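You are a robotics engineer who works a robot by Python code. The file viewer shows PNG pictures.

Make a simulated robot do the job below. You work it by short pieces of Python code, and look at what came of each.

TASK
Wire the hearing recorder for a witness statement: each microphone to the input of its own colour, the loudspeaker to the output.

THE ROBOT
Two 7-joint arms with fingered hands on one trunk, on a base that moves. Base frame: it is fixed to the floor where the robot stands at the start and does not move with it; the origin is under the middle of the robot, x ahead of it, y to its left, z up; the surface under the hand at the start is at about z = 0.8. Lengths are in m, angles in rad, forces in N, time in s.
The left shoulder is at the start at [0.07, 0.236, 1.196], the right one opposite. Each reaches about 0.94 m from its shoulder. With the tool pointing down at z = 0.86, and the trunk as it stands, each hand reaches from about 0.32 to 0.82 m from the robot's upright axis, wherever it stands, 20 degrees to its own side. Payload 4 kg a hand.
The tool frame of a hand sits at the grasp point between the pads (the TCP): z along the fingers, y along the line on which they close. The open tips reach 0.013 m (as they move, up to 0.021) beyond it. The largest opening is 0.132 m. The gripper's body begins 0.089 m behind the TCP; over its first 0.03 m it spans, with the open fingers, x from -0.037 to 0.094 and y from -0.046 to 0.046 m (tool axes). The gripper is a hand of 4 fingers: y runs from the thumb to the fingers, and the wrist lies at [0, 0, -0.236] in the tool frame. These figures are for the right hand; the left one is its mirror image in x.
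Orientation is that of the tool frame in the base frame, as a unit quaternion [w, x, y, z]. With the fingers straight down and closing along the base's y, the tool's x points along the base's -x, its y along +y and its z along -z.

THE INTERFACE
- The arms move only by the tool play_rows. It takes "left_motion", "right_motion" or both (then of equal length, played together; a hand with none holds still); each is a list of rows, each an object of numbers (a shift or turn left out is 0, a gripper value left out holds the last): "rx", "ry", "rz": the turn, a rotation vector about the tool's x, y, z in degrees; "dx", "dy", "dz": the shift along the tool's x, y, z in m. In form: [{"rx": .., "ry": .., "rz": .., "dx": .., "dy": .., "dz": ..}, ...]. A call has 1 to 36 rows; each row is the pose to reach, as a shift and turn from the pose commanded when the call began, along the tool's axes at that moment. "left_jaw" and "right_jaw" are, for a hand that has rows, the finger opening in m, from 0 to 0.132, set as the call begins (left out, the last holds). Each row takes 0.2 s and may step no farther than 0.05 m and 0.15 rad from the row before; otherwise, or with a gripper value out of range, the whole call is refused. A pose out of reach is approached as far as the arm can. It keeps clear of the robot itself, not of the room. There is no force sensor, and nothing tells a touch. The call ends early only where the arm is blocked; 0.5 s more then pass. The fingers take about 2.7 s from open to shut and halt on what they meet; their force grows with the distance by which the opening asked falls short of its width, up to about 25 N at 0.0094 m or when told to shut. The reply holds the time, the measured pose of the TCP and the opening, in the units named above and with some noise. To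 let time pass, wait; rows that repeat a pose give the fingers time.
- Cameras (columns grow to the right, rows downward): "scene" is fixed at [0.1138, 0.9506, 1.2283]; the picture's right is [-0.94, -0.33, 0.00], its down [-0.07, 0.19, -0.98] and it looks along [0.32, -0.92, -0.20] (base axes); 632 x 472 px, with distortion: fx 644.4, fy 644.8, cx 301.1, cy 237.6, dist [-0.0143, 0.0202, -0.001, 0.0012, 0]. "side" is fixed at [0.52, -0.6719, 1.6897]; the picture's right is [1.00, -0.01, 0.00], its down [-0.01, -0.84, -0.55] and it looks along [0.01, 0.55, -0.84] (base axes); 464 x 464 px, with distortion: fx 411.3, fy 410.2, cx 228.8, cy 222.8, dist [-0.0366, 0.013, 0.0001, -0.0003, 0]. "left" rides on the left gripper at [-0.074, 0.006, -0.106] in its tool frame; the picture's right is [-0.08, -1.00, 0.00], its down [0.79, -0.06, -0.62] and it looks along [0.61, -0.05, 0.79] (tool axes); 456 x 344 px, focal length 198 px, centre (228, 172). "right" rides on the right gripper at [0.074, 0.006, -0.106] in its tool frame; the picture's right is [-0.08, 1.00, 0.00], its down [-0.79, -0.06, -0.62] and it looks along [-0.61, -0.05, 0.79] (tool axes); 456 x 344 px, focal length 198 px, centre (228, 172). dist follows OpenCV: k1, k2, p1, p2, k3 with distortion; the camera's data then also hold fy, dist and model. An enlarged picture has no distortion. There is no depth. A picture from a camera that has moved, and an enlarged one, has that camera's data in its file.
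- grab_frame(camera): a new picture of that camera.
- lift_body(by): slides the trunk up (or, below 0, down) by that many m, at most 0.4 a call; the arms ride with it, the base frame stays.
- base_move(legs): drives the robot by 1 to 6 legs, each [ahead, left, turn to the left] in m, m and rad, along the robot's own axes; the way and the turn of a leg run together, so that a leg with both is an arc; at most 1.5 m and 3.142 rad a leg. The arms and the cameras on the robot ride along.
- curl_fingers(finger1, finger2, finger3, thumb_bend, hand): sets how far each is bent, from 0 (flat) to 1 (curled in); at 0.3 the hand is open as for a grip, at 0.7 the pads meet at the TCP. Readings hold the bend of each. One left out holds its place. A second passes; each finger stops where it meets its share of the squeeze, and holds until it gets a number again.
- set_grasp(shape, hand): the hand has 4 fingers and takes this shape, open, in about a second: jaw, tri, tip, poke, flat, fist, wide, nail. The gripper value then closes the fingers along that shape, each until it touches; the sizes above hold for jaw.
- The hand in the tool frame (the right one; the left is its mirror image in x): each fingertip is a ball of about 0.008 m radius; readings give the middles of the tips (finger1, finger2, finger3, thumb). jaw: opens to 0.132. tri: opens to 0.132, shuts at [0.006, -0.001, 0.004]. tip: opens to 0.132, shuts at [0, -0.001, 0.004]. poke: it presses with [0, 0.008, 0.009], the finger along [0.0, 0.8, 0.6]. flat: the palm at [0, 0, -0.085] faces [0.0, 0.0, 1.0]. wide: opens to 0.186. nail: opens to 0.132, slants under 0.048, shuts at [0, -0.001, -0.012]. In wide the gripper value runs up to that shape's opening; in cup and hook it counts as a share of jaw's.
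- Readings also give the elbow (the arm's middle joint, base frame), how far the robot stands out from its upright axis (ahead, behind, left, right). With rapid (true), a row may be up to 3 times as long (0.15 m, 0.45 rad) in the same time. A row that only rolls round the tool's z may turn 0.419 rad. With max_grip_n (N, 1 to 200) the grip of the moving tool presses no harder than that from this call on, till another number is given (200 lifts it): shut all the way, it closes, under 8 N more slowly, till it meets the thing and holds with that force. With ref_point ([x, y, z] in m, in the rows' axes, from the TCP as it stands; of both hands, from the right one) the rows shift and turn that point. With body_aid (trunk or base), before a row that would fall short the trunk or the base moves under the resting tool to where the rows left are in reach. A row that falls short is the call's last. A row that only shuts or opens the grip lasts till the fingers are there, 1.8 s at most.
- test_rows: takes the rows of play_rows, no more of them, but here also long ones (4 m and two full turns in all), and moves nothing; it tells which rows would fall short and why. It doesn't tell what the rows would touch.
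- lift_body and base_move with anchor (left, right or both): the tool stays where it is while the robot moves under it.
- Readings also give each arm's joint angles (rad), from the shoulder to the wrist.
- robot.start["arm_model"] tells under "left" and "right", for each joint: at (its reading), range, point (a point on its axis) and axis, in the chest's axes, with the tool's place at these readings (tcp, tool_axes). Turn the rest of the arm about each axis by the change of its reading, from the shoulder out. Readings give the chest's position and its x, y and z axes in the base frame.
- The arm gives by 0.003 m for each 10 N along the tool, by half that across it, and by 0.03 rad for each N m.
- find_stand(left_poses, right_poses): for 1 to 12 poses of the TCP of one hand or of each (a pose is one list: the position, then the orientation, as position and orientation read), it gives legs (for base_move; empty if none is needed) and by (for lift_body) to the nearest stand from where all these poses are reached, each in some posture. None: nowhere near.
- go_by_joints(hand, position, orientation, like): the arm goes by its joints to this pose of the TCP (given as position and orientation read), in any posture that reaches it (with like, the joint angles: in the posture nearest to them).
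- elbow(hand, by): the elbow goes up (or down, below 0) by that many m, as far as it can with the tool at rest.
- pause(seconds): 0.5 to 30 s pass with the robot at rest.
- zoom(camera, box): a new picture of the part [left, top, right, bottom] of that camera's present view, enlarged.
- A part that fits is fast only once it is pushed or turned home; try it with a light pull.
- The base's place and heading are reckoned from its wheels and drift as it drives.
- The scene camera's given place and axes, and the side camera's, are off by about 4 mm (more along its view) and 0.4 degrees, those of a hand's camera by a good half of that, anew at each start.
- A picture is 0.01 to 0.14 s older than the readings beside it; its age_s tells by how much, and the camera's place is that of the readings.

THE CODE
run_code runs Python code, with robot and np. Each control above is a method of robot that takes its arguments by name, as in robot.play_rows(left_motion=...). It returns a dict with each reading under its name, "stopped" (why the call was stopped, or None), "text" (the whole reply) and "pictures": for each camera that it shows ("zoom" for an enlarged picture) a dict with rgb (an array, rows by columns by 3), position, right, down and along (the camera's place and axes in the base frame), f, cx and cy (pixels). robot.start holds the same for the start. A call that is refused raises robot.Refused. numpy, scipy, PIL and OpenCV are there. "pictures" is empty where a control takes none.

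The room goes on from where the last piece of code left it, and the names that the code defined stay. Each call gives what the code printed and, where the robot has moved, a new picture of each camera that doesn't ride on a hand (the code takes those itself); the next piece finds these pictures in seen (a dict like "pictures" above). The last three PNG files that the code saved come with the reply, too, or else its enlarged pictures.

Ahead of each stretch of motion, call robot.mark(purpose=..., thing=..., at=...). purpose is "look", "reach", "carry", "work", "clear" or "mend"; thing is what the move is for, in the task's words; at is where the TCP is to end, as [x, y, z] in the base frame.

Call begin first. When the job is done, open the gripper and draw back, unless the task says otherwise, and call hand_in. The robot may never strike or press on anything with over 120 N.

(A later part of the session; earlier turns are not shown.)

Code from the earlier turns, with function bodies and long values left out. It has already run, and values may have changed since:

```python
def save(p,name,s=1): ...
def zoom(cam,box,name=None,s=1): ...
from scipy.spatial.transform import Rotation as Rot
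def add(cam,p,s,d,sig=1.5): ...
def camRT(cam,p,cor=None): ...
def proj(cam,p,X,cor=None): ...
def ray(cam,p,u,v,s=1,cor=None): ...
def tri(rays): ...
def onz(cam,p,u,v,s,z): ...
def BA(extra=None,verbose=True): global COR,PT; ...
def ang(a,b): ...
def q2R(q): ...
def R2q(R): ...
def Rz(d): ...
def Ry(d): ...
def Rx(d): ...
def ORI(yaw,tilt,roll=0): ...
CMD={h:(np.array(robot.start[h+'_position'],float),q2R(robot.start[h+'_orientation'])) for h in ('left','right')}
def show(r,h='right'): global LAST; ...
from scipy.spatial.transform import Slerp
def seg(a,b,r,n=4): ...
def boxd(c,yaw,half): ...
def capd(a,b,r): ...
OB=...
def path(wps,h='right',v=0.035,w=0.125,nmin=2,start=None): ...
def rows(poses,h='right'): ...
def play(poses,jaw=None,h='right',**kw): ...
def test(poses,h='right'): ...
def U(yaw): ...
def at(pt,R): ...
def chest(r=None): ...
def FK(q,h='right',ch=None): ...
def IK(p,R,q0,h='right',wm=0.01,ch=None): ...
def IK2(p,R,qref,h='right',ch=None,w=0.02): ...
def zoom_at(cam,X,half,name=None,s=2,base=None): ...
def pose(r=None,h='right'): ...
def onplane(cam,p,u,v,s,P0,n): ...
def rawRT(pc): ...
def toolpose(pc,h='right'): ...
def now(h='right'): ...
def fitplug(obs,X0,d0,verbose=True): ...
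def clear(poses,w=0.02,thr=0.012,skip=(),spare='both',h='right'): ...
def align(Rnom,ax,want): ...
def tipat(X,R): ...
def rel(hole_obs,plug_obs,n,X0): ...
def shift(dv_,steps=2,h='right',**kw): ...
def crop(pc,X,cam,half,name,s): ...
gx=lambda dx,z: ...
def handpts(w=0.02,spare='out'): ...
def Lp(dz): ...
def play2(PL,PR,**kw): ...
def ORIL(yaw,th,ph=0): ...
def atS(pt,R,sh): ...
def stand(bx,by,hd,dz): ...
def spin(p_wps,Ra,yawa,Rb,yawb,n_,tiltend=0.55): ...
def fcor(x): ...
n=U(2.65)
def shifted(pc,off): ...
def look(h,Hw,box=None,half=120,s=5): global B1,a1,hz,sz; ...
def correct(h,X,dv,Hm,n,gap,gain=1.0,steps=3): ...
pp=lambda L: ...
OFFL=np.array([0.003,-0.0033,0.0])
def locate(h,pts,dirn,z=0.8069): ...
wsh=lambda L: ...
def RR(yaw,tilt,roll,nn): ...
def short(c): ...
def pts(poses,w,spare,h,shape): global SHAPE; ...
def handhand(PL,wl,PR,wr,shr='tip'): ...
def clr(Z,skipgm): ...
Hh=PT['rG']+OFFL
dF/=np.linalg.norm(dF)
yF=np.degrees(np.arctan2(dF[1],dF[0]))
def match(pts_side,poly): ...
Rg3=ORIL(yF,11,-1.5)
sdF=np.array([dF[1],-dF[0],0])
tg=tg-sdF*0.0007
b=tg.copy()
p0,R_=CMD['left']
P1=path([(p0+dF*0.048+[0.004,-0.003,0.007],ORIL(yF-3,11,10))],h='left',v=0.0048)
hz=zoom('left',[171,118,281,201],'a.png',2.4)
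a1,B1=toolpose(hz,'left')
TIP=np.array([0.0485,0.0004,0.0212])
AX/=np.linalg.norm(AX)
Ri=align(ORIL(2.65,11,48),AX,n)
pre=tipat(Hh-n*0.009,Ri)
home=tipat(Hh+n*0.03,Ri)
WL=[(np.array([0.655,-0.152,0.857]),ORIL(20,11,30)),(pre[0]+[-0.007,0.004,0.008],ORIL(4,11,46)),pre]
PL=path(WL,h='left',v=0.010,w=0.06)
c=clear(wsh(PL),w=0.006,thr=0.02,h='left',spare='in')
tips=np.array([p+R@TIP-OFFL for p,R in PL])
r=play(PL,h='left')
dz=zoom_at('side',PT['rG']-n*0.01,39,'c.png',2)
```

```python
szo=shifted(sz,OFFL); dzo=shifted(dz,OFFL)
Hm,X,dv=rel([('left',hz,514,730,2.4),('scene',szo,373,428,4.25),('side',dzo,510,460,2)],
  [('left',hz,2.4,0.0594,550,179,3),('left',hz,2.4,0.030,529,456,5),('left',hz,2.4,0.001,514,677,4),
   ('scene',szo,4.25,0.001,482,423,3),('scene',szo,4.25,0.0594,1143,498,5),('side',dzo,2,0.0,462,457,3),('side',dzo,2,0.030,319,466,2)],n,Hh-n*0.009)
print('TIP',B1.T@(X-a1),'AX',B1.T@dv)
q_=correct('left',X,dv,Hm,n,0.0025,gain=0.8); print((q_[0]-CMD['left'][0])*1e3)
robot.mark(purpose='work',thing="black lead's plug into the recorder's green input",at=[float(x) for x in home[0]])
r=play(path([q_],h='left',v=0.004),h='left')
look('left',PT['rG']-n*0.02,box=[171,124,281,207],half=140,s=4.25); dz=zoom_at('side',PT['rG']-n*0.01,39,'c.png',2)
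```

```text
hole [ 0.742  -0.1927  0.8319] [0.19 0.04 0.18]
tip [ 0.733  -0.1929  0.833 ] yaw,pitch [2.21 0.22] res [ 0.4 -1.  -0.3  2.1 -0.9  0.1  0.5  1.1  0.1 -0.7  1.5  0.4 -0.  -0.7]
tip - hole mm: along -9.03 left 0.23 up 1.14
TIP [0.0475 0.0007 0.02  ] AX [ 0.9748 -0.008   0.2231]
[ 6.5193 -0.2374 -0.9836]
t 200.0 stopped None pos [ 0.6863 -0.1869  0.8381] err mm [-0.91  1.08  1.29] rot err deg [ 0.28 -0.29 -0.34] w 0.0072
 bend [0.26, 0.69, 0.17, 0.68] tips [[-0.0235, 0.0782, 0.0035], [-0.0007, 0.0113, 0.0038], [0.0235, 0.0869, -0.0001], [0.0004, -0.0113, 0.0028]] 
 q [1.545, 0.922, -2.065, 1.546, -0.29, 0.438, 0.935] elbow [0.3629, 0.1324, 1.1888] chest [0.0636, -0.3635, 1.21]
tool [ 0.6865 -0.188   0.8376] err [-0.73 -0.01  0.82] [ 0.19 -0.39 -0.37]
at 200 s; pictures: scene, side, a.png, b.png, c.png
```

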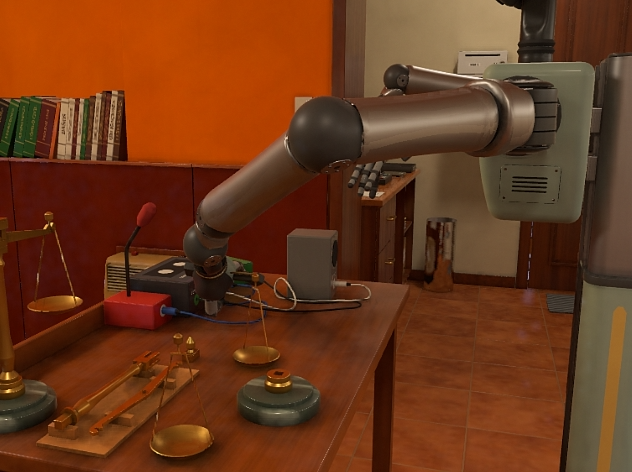

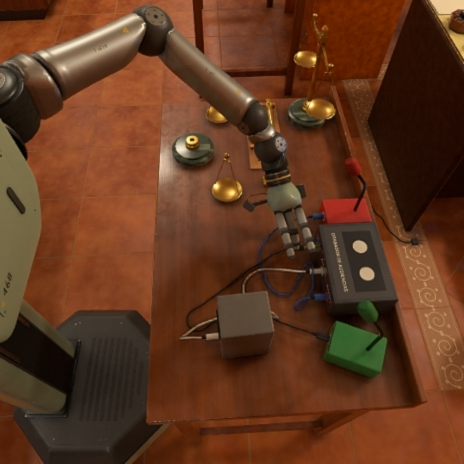

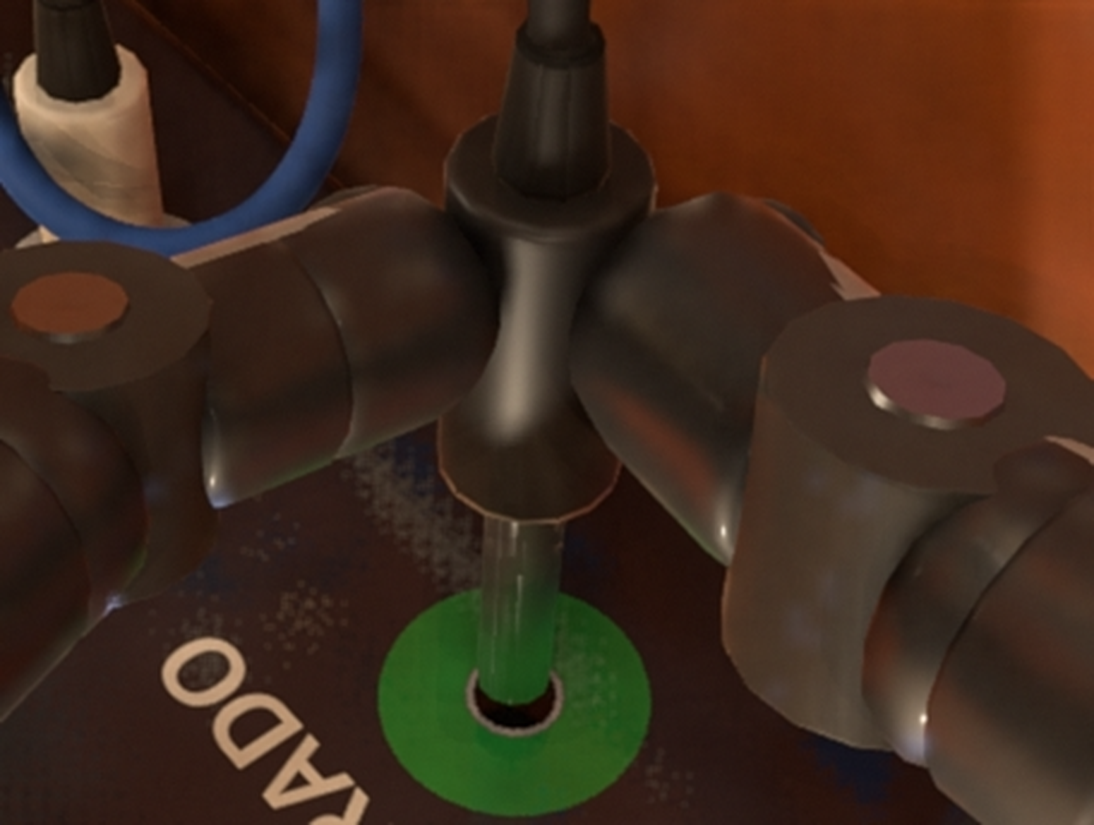

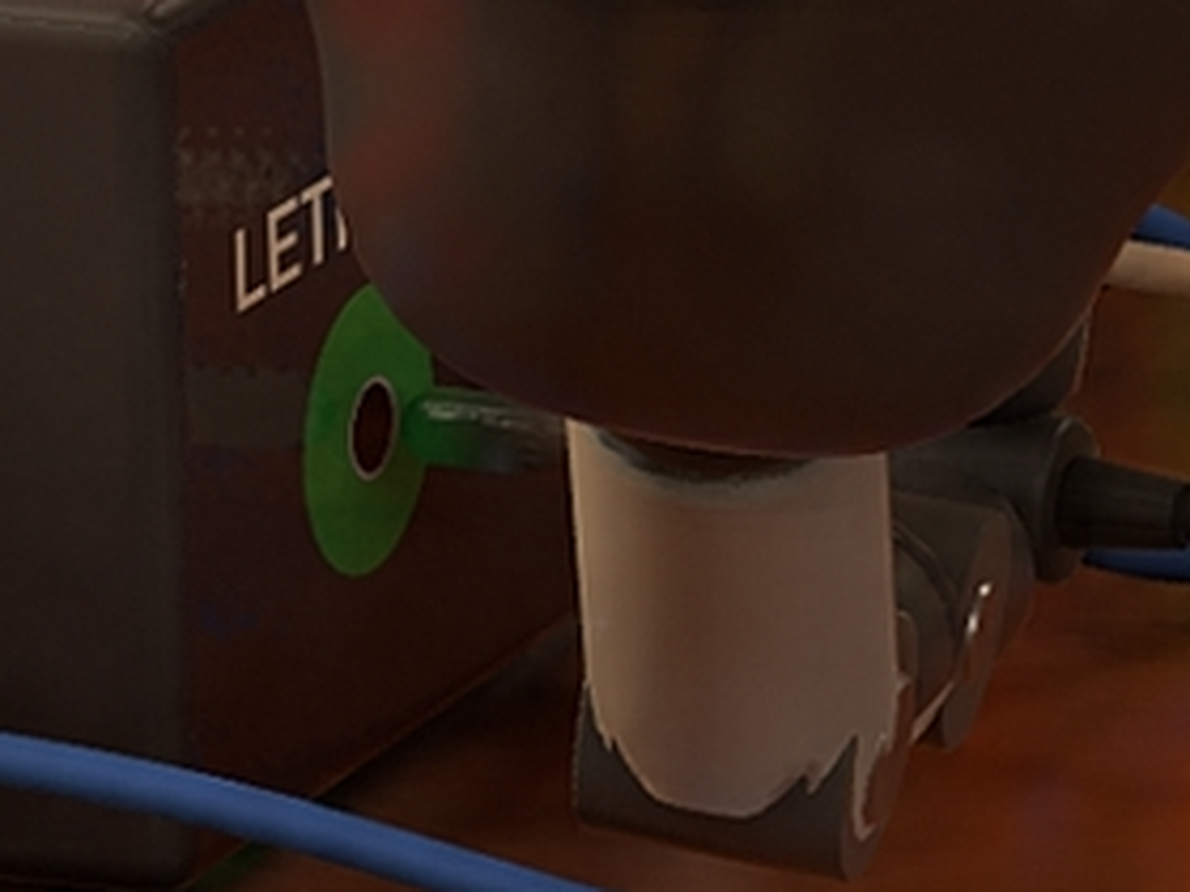

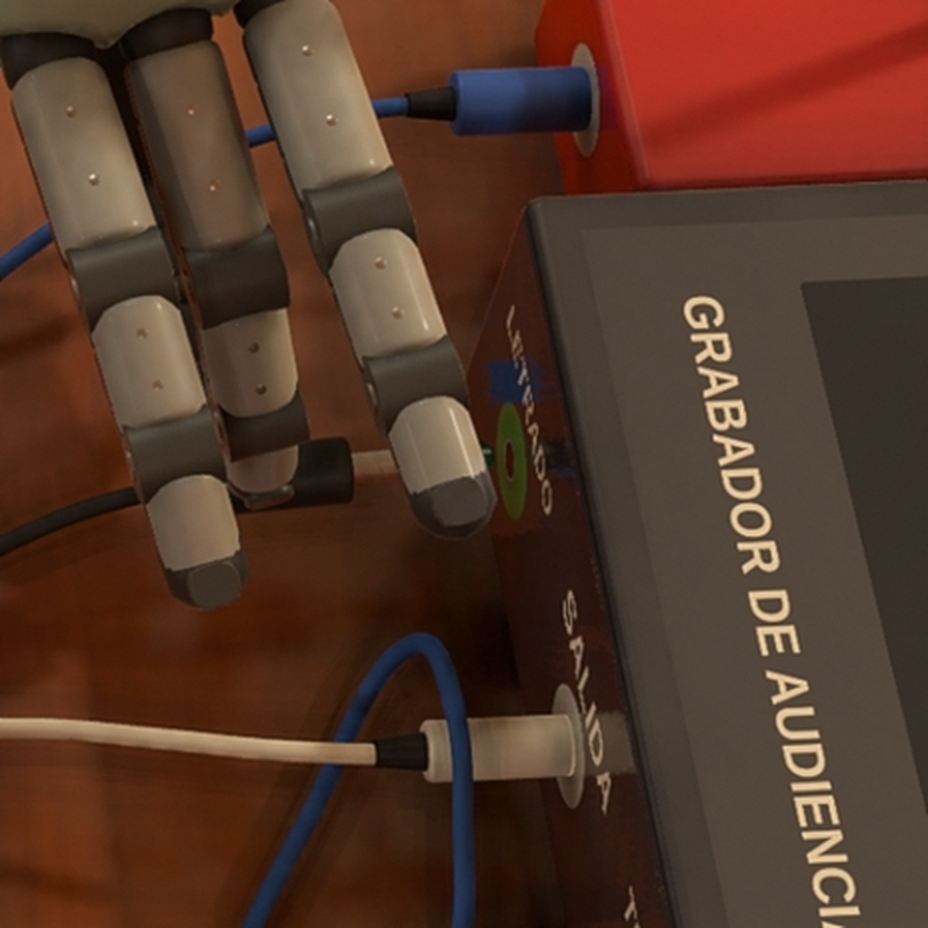

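```python
p0,R_=CMD['left']
r=play(path([(p0+n*0.006+[0,0,-0.0004],R_),(p0+n*0.022+[0,0,-0.0004],R_)],h='left',v=0.0035),h='left')
look('left',PT['rG']-n*0.02,box=[171,124,281,207],half=140,s=4.25); dz=zoom_at('side',PT['rG']-n*0.01,39,'c.png',2)
```

```text
t 202.1 stopped None pos [ 0.704  -0.1858  0.838 ] err mm [-5.19  1.16  1.59] rot err deg [ 0.09  0.4  -0.16] w 0.0071
 bend [0.26, 0.69, 0.17, 0.69] tips [[-0.0235, 0.0782, 0.0035], [-0.0007, 0.0113, 0.0038], [0.0235, 0.0869, -0.0001], [0.0, -0.01, 0.0015]] 
 q [1.531, 0.873, -2.047, 1.452, -0.302, 0.49, 0.946] elbow [0.3738, 0.1209, 1.1845] chest [0.0624, -0.3632, 1.2091]
tool [ 0.7048 -0.1867  0.8372] err [-4.41  0.22  0.76] [-0.01  0.29 -0.32]
at 202 s; pictures: scene, side, a.png, b.png, c.png
```

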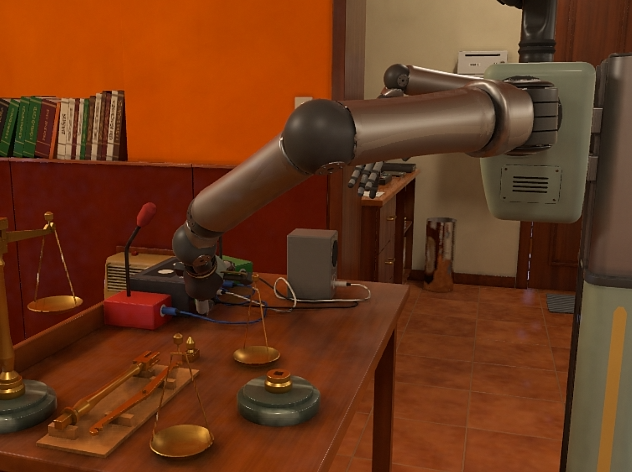

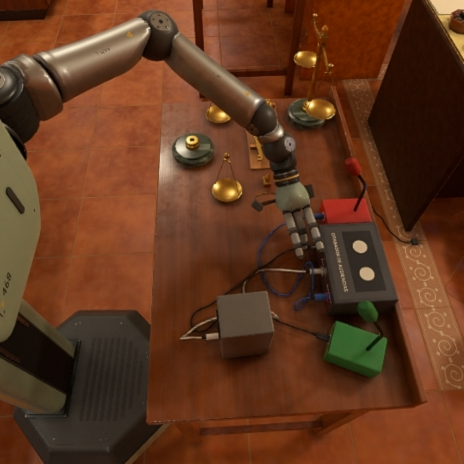

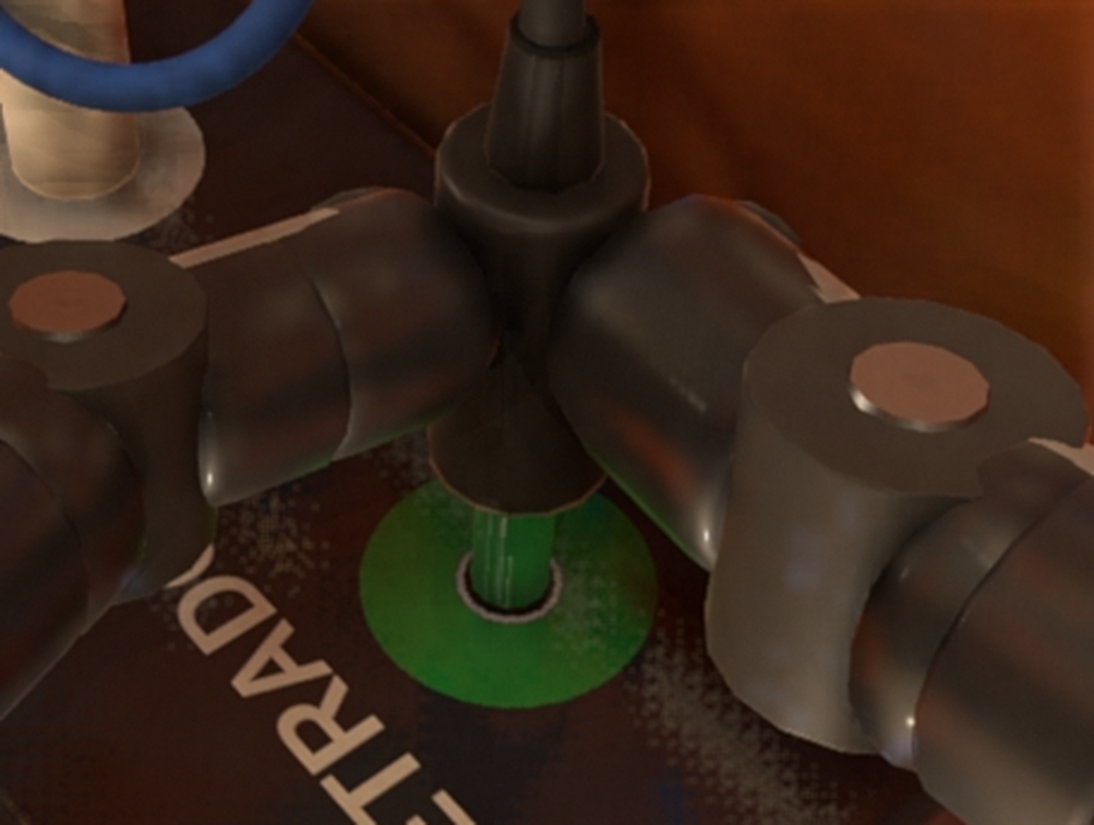

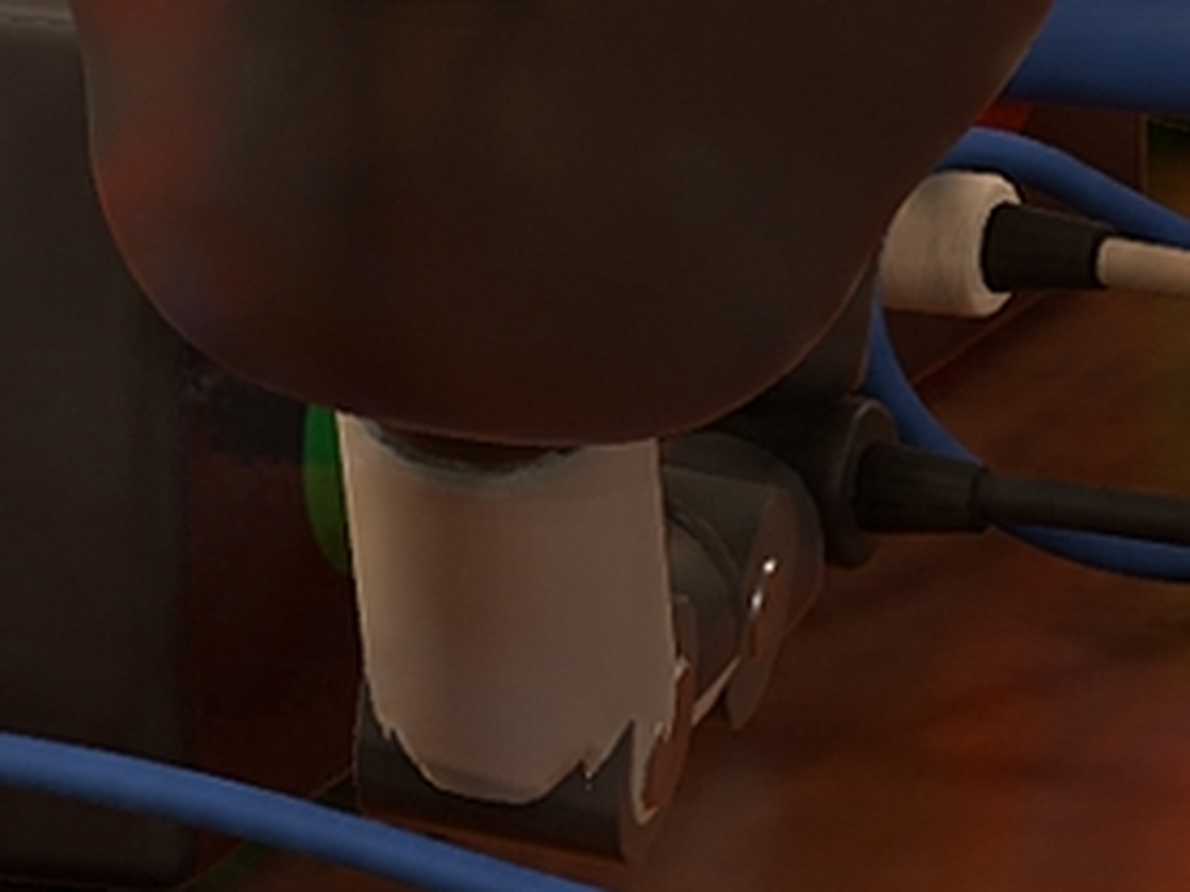

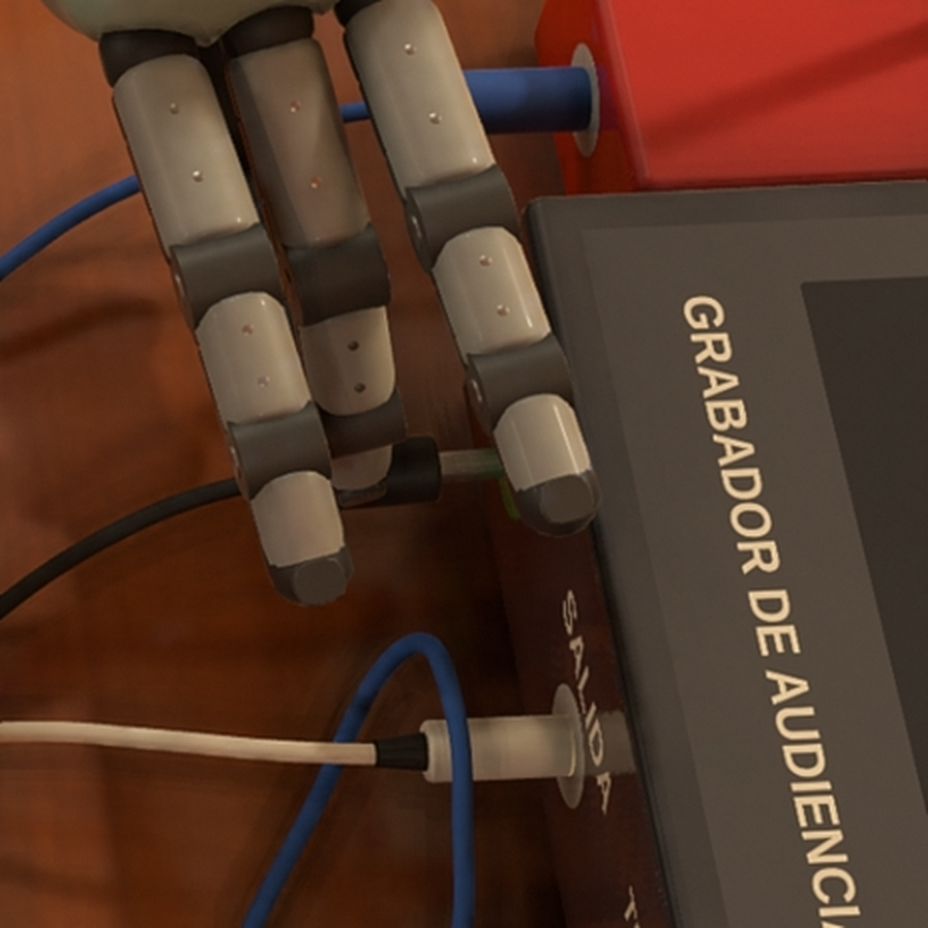

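```python
Rr=RR(2.65,12,49,n); pv=Rr[:,2]-n*(Rr[:,2]@n); pv/=np.linalg.norm(pv)
reg=(Hm-n*0.036-Rr@np.array([0,0,0.0040])-np.array([-0.0006,0.0006,0.0006]),Rr); print(reg[0],a1,CMD['left'][0])
print(short(clear(wsh([reg]),w=0.021,thr=0.012,h='left')),short(clear(wsh([(reg[0]+n*0.015,Rr)]),w=0.008,thr=0.012,h='left')))
p0,R_=CMD['left']; sl=Slerp([0,1],Rot.from_matrix([R_,Rr]))
u0=p0-n*0.004
P=[(p0-n*0.003,R_),(u0,R_),(u0,sl(0.3).as_matrix()),(u0+(reg[0]-u0)*0.3,sl(0.7).as_matrix()),(u0+(reg[0]-u0)*0.7,Rr),reg]
robot.mark(purpose='work',thing="black lead's plug in the recorder's green input, gripped deeper to push",at=[float(x) for x in reg[0]])
r=play(P,jaw=0.021,h='left')
look('left',PT['rG']-n*0.02,box=[171,114,281,197],half=140,s=4.25); dz=zoom_at('side',PT['rG']-n*0.01,39,'c.png',2)
```

```text
[ 0.7057 -0.192   0.8338] [ 0.7048 -0.1867  0.8372] [ 0.7092 -0.187   0.8364]
{'th-table': 6.6} {'f2-rec': 11.4, 'th-table': 11.5, 'th-rec': 10.5, 'f3-rec': 10.6}
t 203.8 stopped None pos [ 0.7053 -0.1917  0.8345] err mm [-0.4   0.32  0.67] rot err deg [0.02 0.   0.09] w 0.0237
 bend [0.02, 0.64, 0.02, 0.63] tips [[-0.0233, 0.1015, -0.0119], [0.0005, 0.0191, 0.0053], [0.0231, 0.1022, -0.0112], [0.0007, -0.0198, 0.003]] 
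 q [1.513, 0.867, -2.037, 1.445, -0.29, 0.499, 0.951] elbow [0.3756, 0.1209, 1.1812] chest [0.0652, -0.3636, 1.2093]
tool [ 0.7065 -0.1918  0.833 ] err [ 0.8   0.17 -0.86] [ 0.09 -0.21  0.  ]
at 204 s; pictures: scene, side, a.png, b.png, c.png
```

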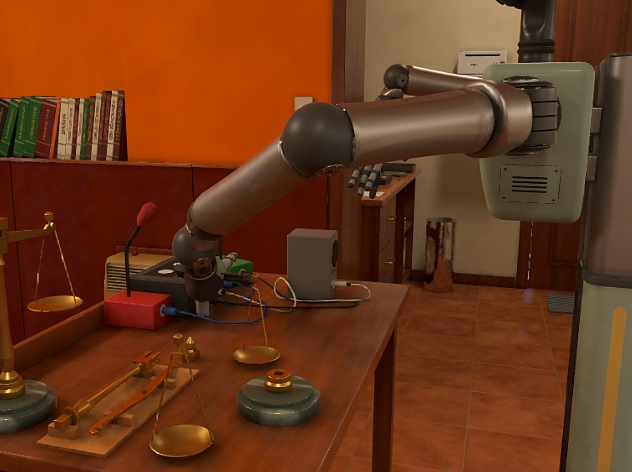

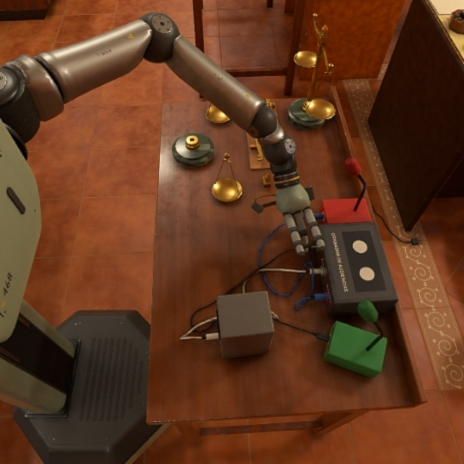

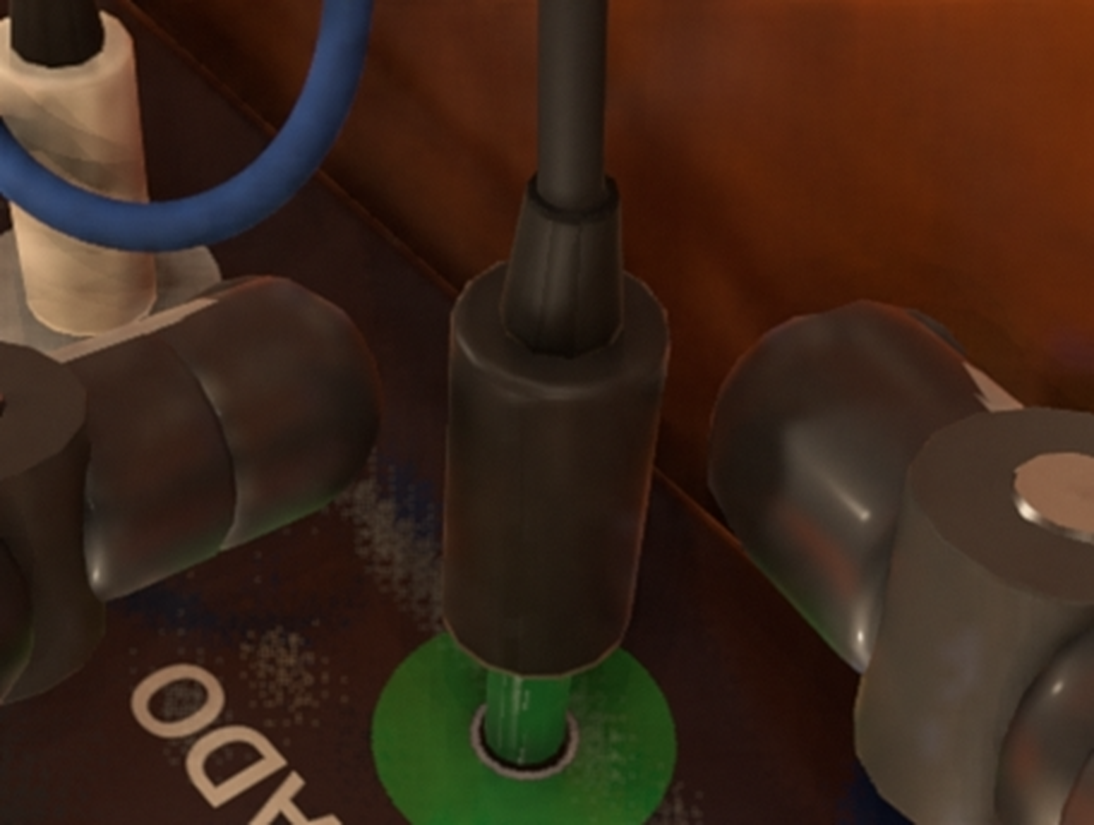

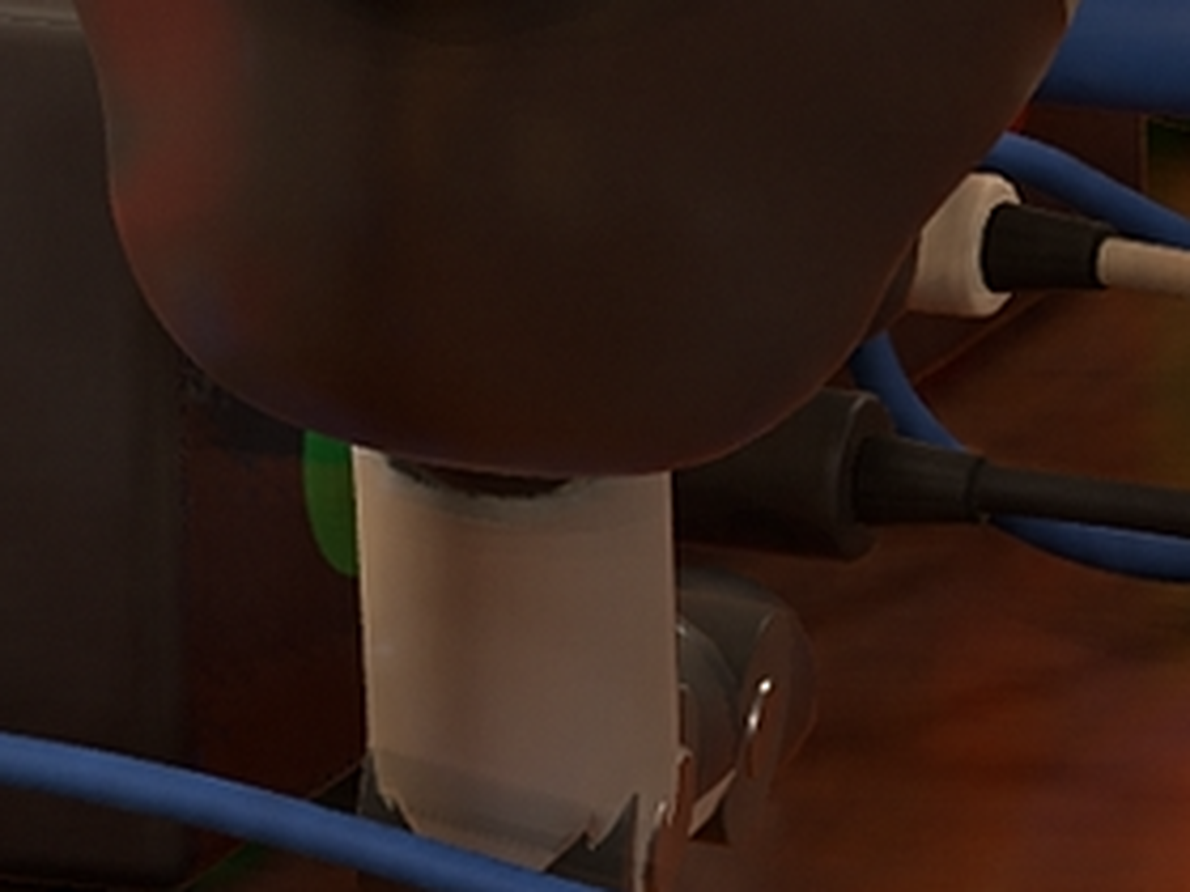

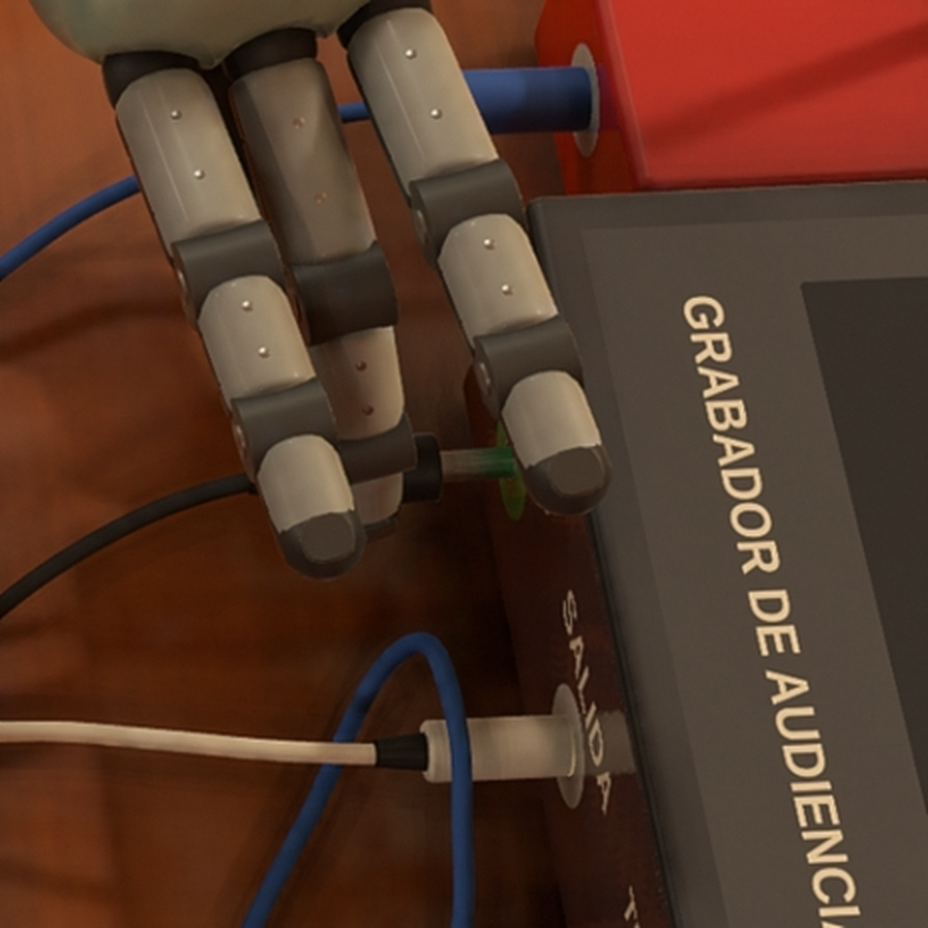

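```python
p0,R_=CMD['left']; p1=p0-R_[:,1]*0.0004
r=play([(p1,R_)]*5,jaw=0.0,h='left',max_grip_n=25)
robot.mark(purpose='work',thing="black lead's plug into the recorder's green input",at=[float(x) for x in p1+n*0.015])
p2=p1+n*0.0205
r=play(path([(p2,R_)],h='left',v=0.003)+[(p2,R_)],h='left')
look('left',PT['rG']-n*0.02,box=[171,114,281,197],half=140,s=4.25); dz=zoom_at('side',PT['rG']-n*0.01,39,'c.png',2)
```

```text
t 205.9 stopped None pos [ 0.7054 -0.1917  0.8344] err mm [-0.28  0.06  0.87] rot err deg [0.02 0.   0.09] w 0.0124
 bend [0.24, 0.68, 0.2, 0.67] tips [[-0.0233, 0.0805, 0.0018], [-0.0003, 0.0117, 0.0041], [0.0235, 0.0833, 0.0008], [0.0001, -0.0128, 0.0023]] 
 q [1.513, 0.867, -2.037, 1.445, -0.29, 0.499, 0.951] elbow [0.3756, 0.1209, 1.1812] chest [0.0653, -0.3636, 1.2093]
t 207.9 stopped None pos [ 0.7205 -0.1896  0.833 ] err mm [-5.66  1.21 -0.53] rot err deg [ 0.    0.37 -0.2 ] w 0.0119
 bend [0.26, 0.68, 0.23, 0.67] tips [[-0.0231, 0.0784, 0.0037], [-0.0003, 0.0117, 0.0041], [0.0227, 0.0815, 0.0025], [0.0001, -0.0116, 0.0028]] 
 q [1.499, 0.82, -2.028, 1.354, -0.298, 0.553, 0.949] elbow [0.388, 0.1087, 1.1784] chest [0.0649, -0.3629, 1.2104]
tool [ 0.722  -0.191   0.8328] err [-4.16 -0.24 -0.72] [ 0.08  0.24 -0.29]
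at 208 s; pictures: scene, side, a.png, b.png, c.png
```

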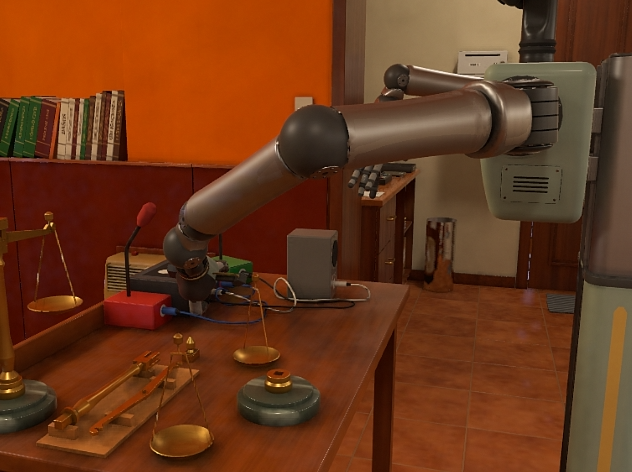

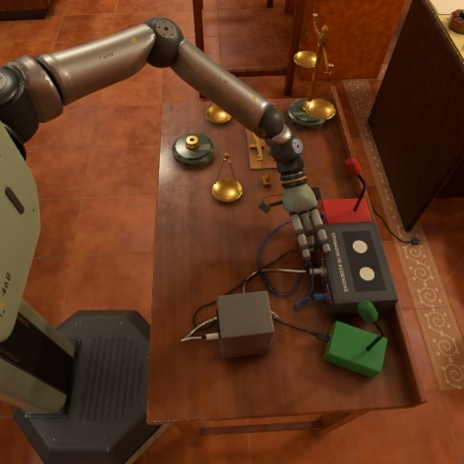

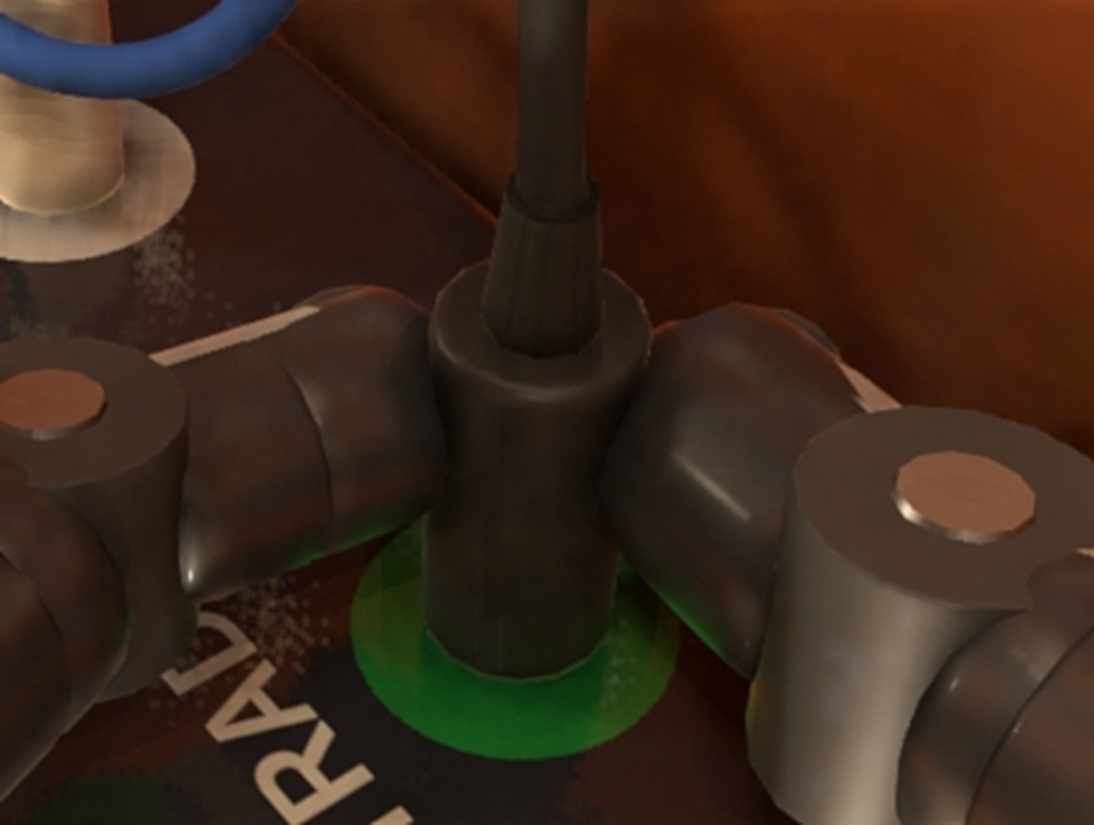

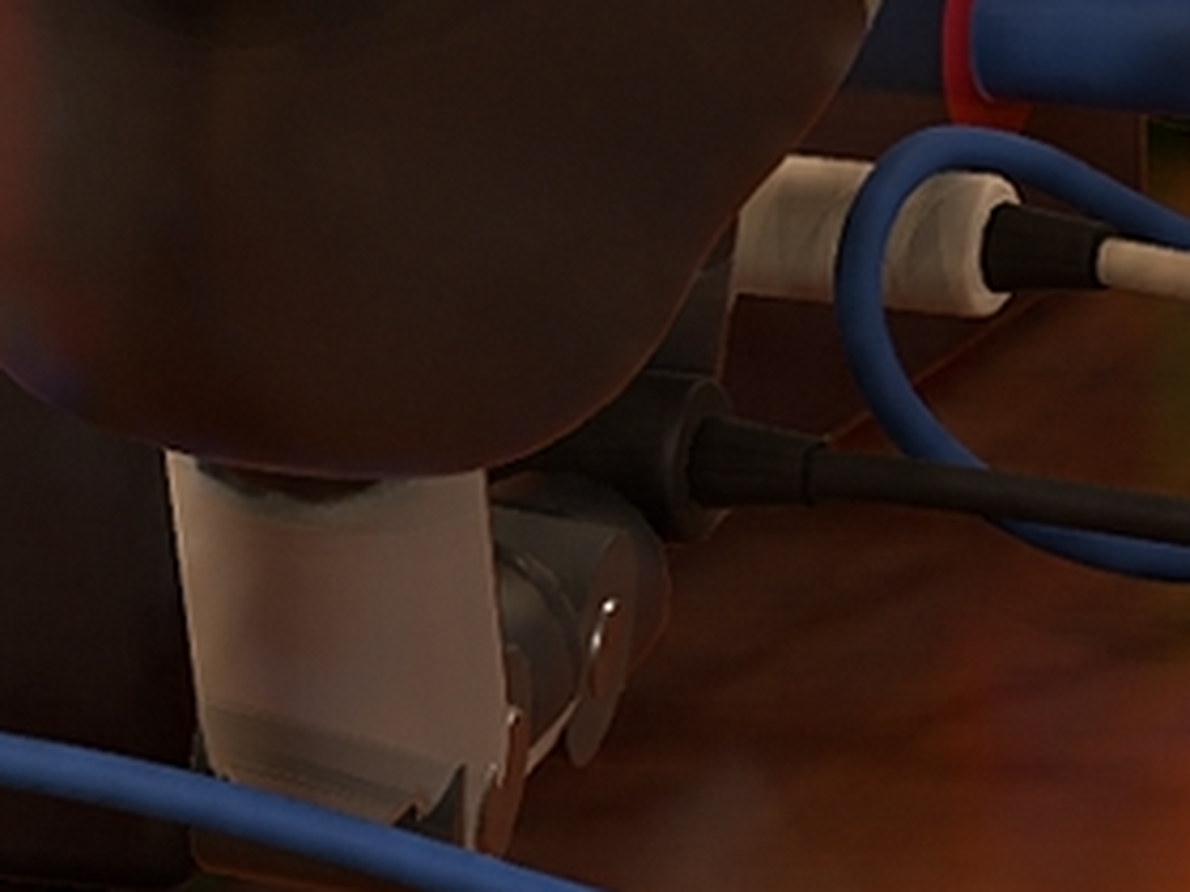

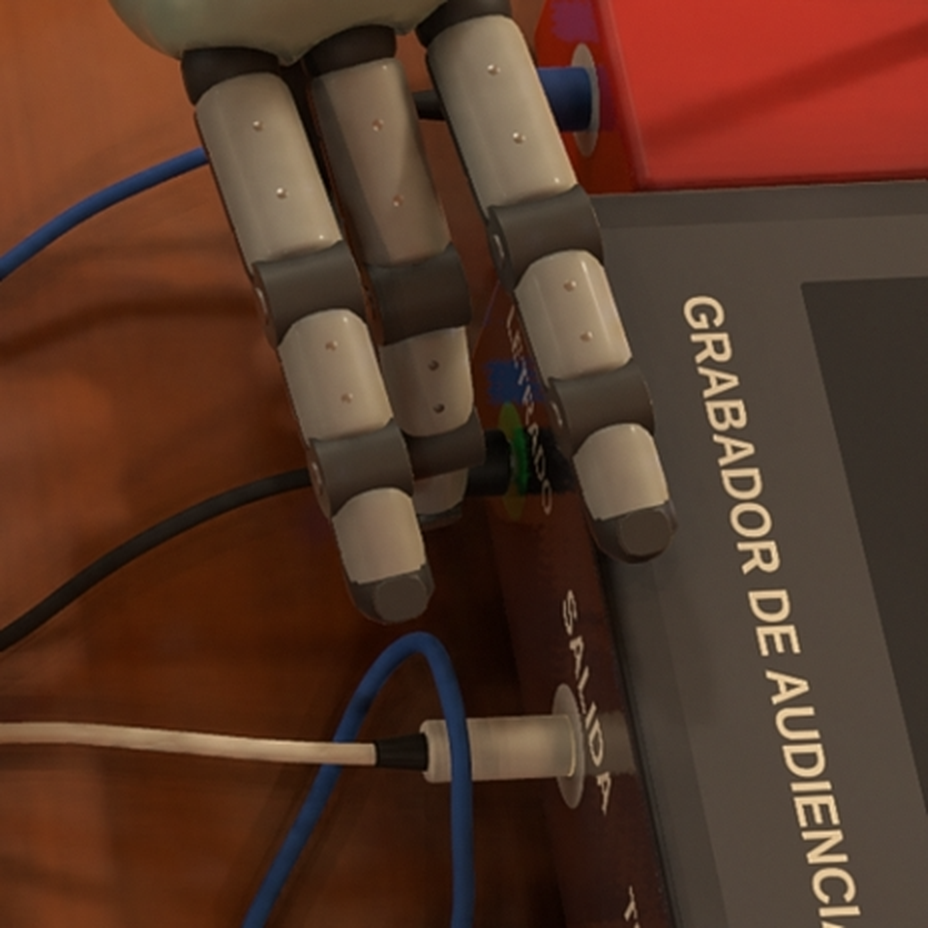

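```python
p0,R_=CMD['left']
print(p0, n)
robot.mark(purpose='work', thing='black lead plug into the green input', at=[float(x) for x in p0+n*0.004])
P=path([(p0+n*0.004,R_)],h='left',v=0.003)
P=P+[P[-1]]*2
r=play(P,h='left')
print(r['text'][:900] if isinstance(r,dict) else r)
look('left',PT['rG']-n*0.02,box=[171,114,281,197],half=140,s=4.25)
```

```text
[ 0.7262 -0.1908  0.8335] [0.9989 0.0462 0.    ]
t 209.0 stopped None pos [ 0.721  -0.1894  0.8329] err mm [-9.16  1.22 -0.63] rot err deg [ 0.04  0.48 -0.25] w 0.0125
 bend [0.26, 0.68, 0.23, 0.67] tips [[-0.0231, 0.0784, 0.0037], [-0.0003, 0.0117, 0.0041], [0.0227, 0.0815, 0.0025], [0.0001, -0.0116, 0.0028]] 
 q [1.497, 0.812, -2.026, 1.342, -0.3, 0.56, 0.949] elbow [0.3866, 0.1045, 1.1755] chest [0.0632, -0.3642, 1.2088]
time: 209.0
left_position: [0.721, -0.1894, 0.8329]
left_orientation: [0.41, 0.905, 0.064, 0.1]
left_width: 0.0125
left_shape: tip
left_bend: [0.26, 0.68, 0.23, 0.67]
left_fingertips: [[-0.0231, 0.0784, 0.0037], [-0.0003, 0.0117, 0.0041], [0.0227, 0.0815, 0.0025], [0.0001, -0.0116, 0.0028]]
left_joint angles: [1.497, 0.812, -2.026, 1.342, -0.3, 0.56, 0.949]
left_elbow: [0.3866, 0.1045, 1.1755]
right_position: [0.5196, -0.76, 0.9934]
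right_orientation: [0.088, 0.009, 0.992, 0.087]
right_width: 0.1193
right_shape: nail
right_bend: [0.01, 0.34, 0.02, 0.34]
right_fingertips: [[0.0231, 0.1028, -0.0118], [0.0006, 0.0679, 0.0052], [-0.0229, 0.1001, -0.011], [0.0009, -0.0691, 0.004]]
right_joint angles: [2.292, 1.386, -2.087, 2.033, -1.442, 0.229, 0.672]
right_elbow: [0.2088, -0.9332, 1.2557]
left joints allow a turn about the tool's z of: [4.189, -2.793]
trunk travel left (down, up): [-0.689, 0
tool [ 0.7227 -0.19    0.8332] err [-7.42  0.66 -0.33] [-0.02  0.43 -0.35]
at 209 s; pictures: scene, side, a.png, b.png
```

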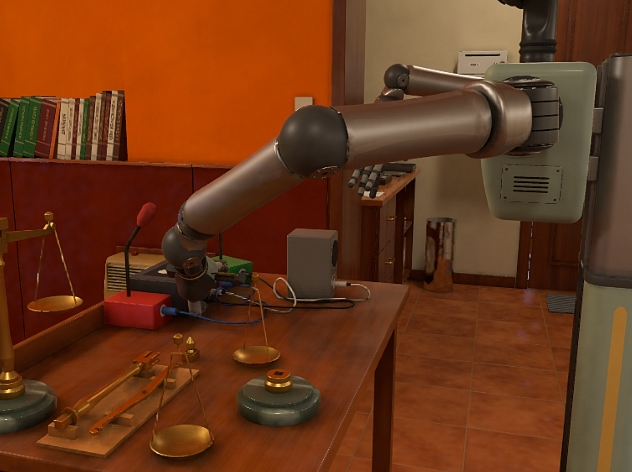

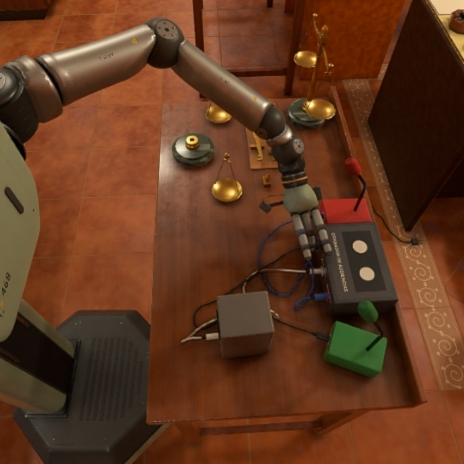

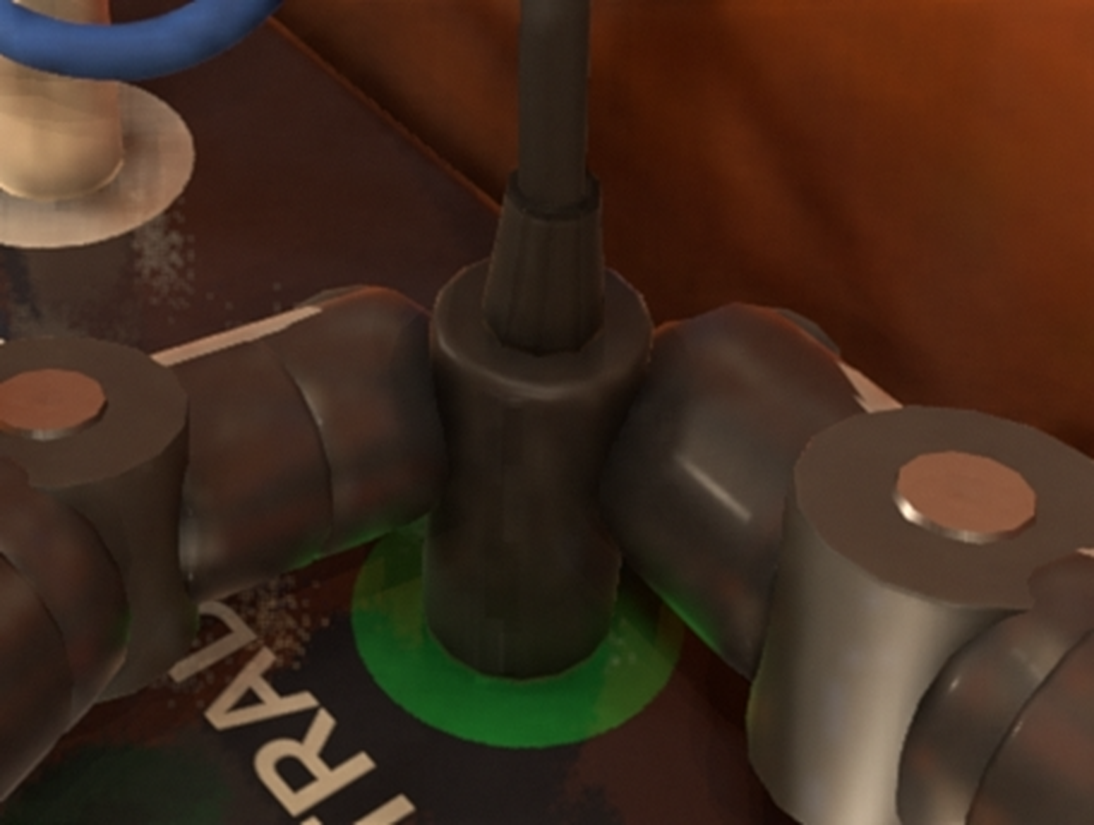

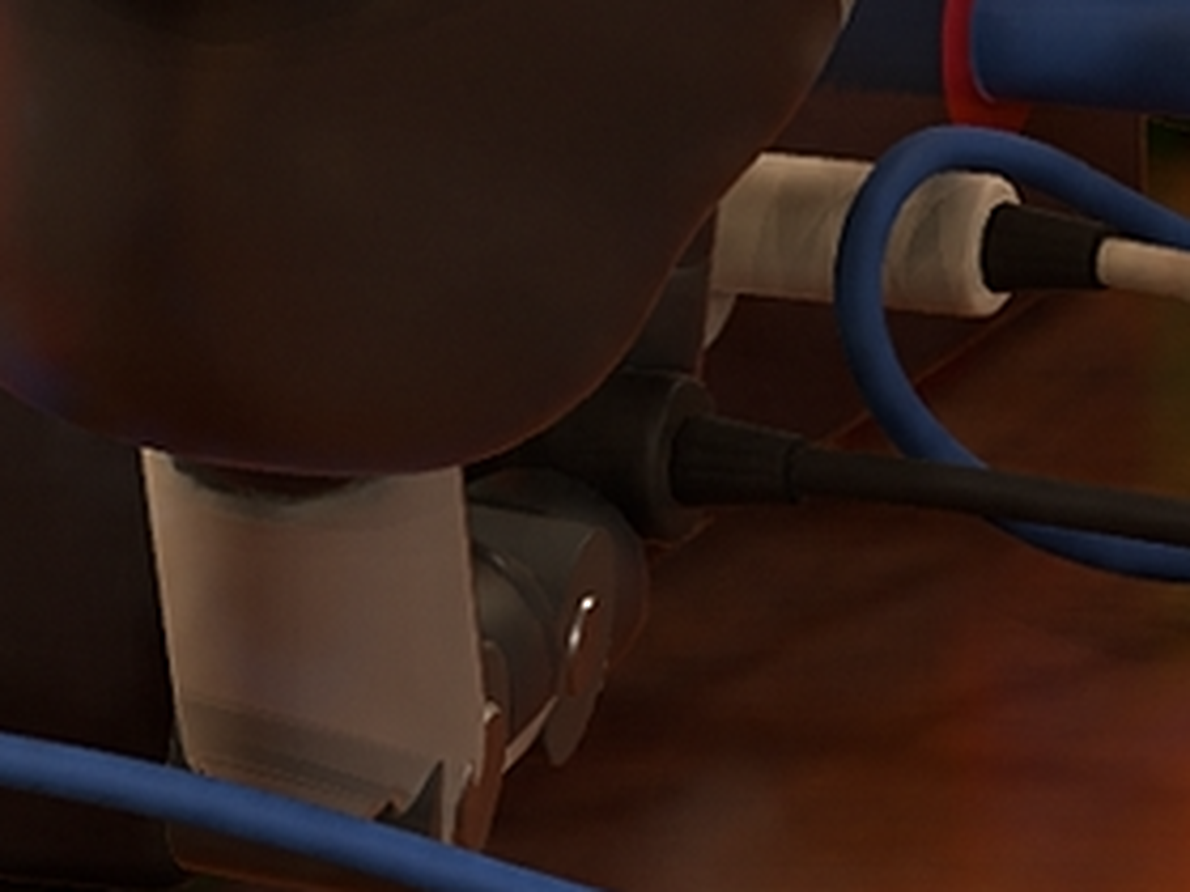

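```python
look('left',PT['rG']-n*0.02,box=[171,114,281,197],half=140,s=4.25)
from PIL import Image
im=np.array(Image.open('a.png')).astype(int)
print(im.shape)
for c in (505,520,535):
    col=im[640:780,c]
    g=col[:,1]-(col[:,0]+col[:,2])/2
    idx=np.where(g>25)[0]
    print(c, idx.min()+640, idx.max()+640, idx.max()-idx.min())
```

```text
tool [ 0.7227 -0.19    0.8332] err [-7.42  0.66 -0.33] [-0.02  0.43 -0.35]
(825, 1094, 3)
505 680 746 66
520 683 747 64
535 681 747 66
at 209 s; pictures: a.png, b.png
```

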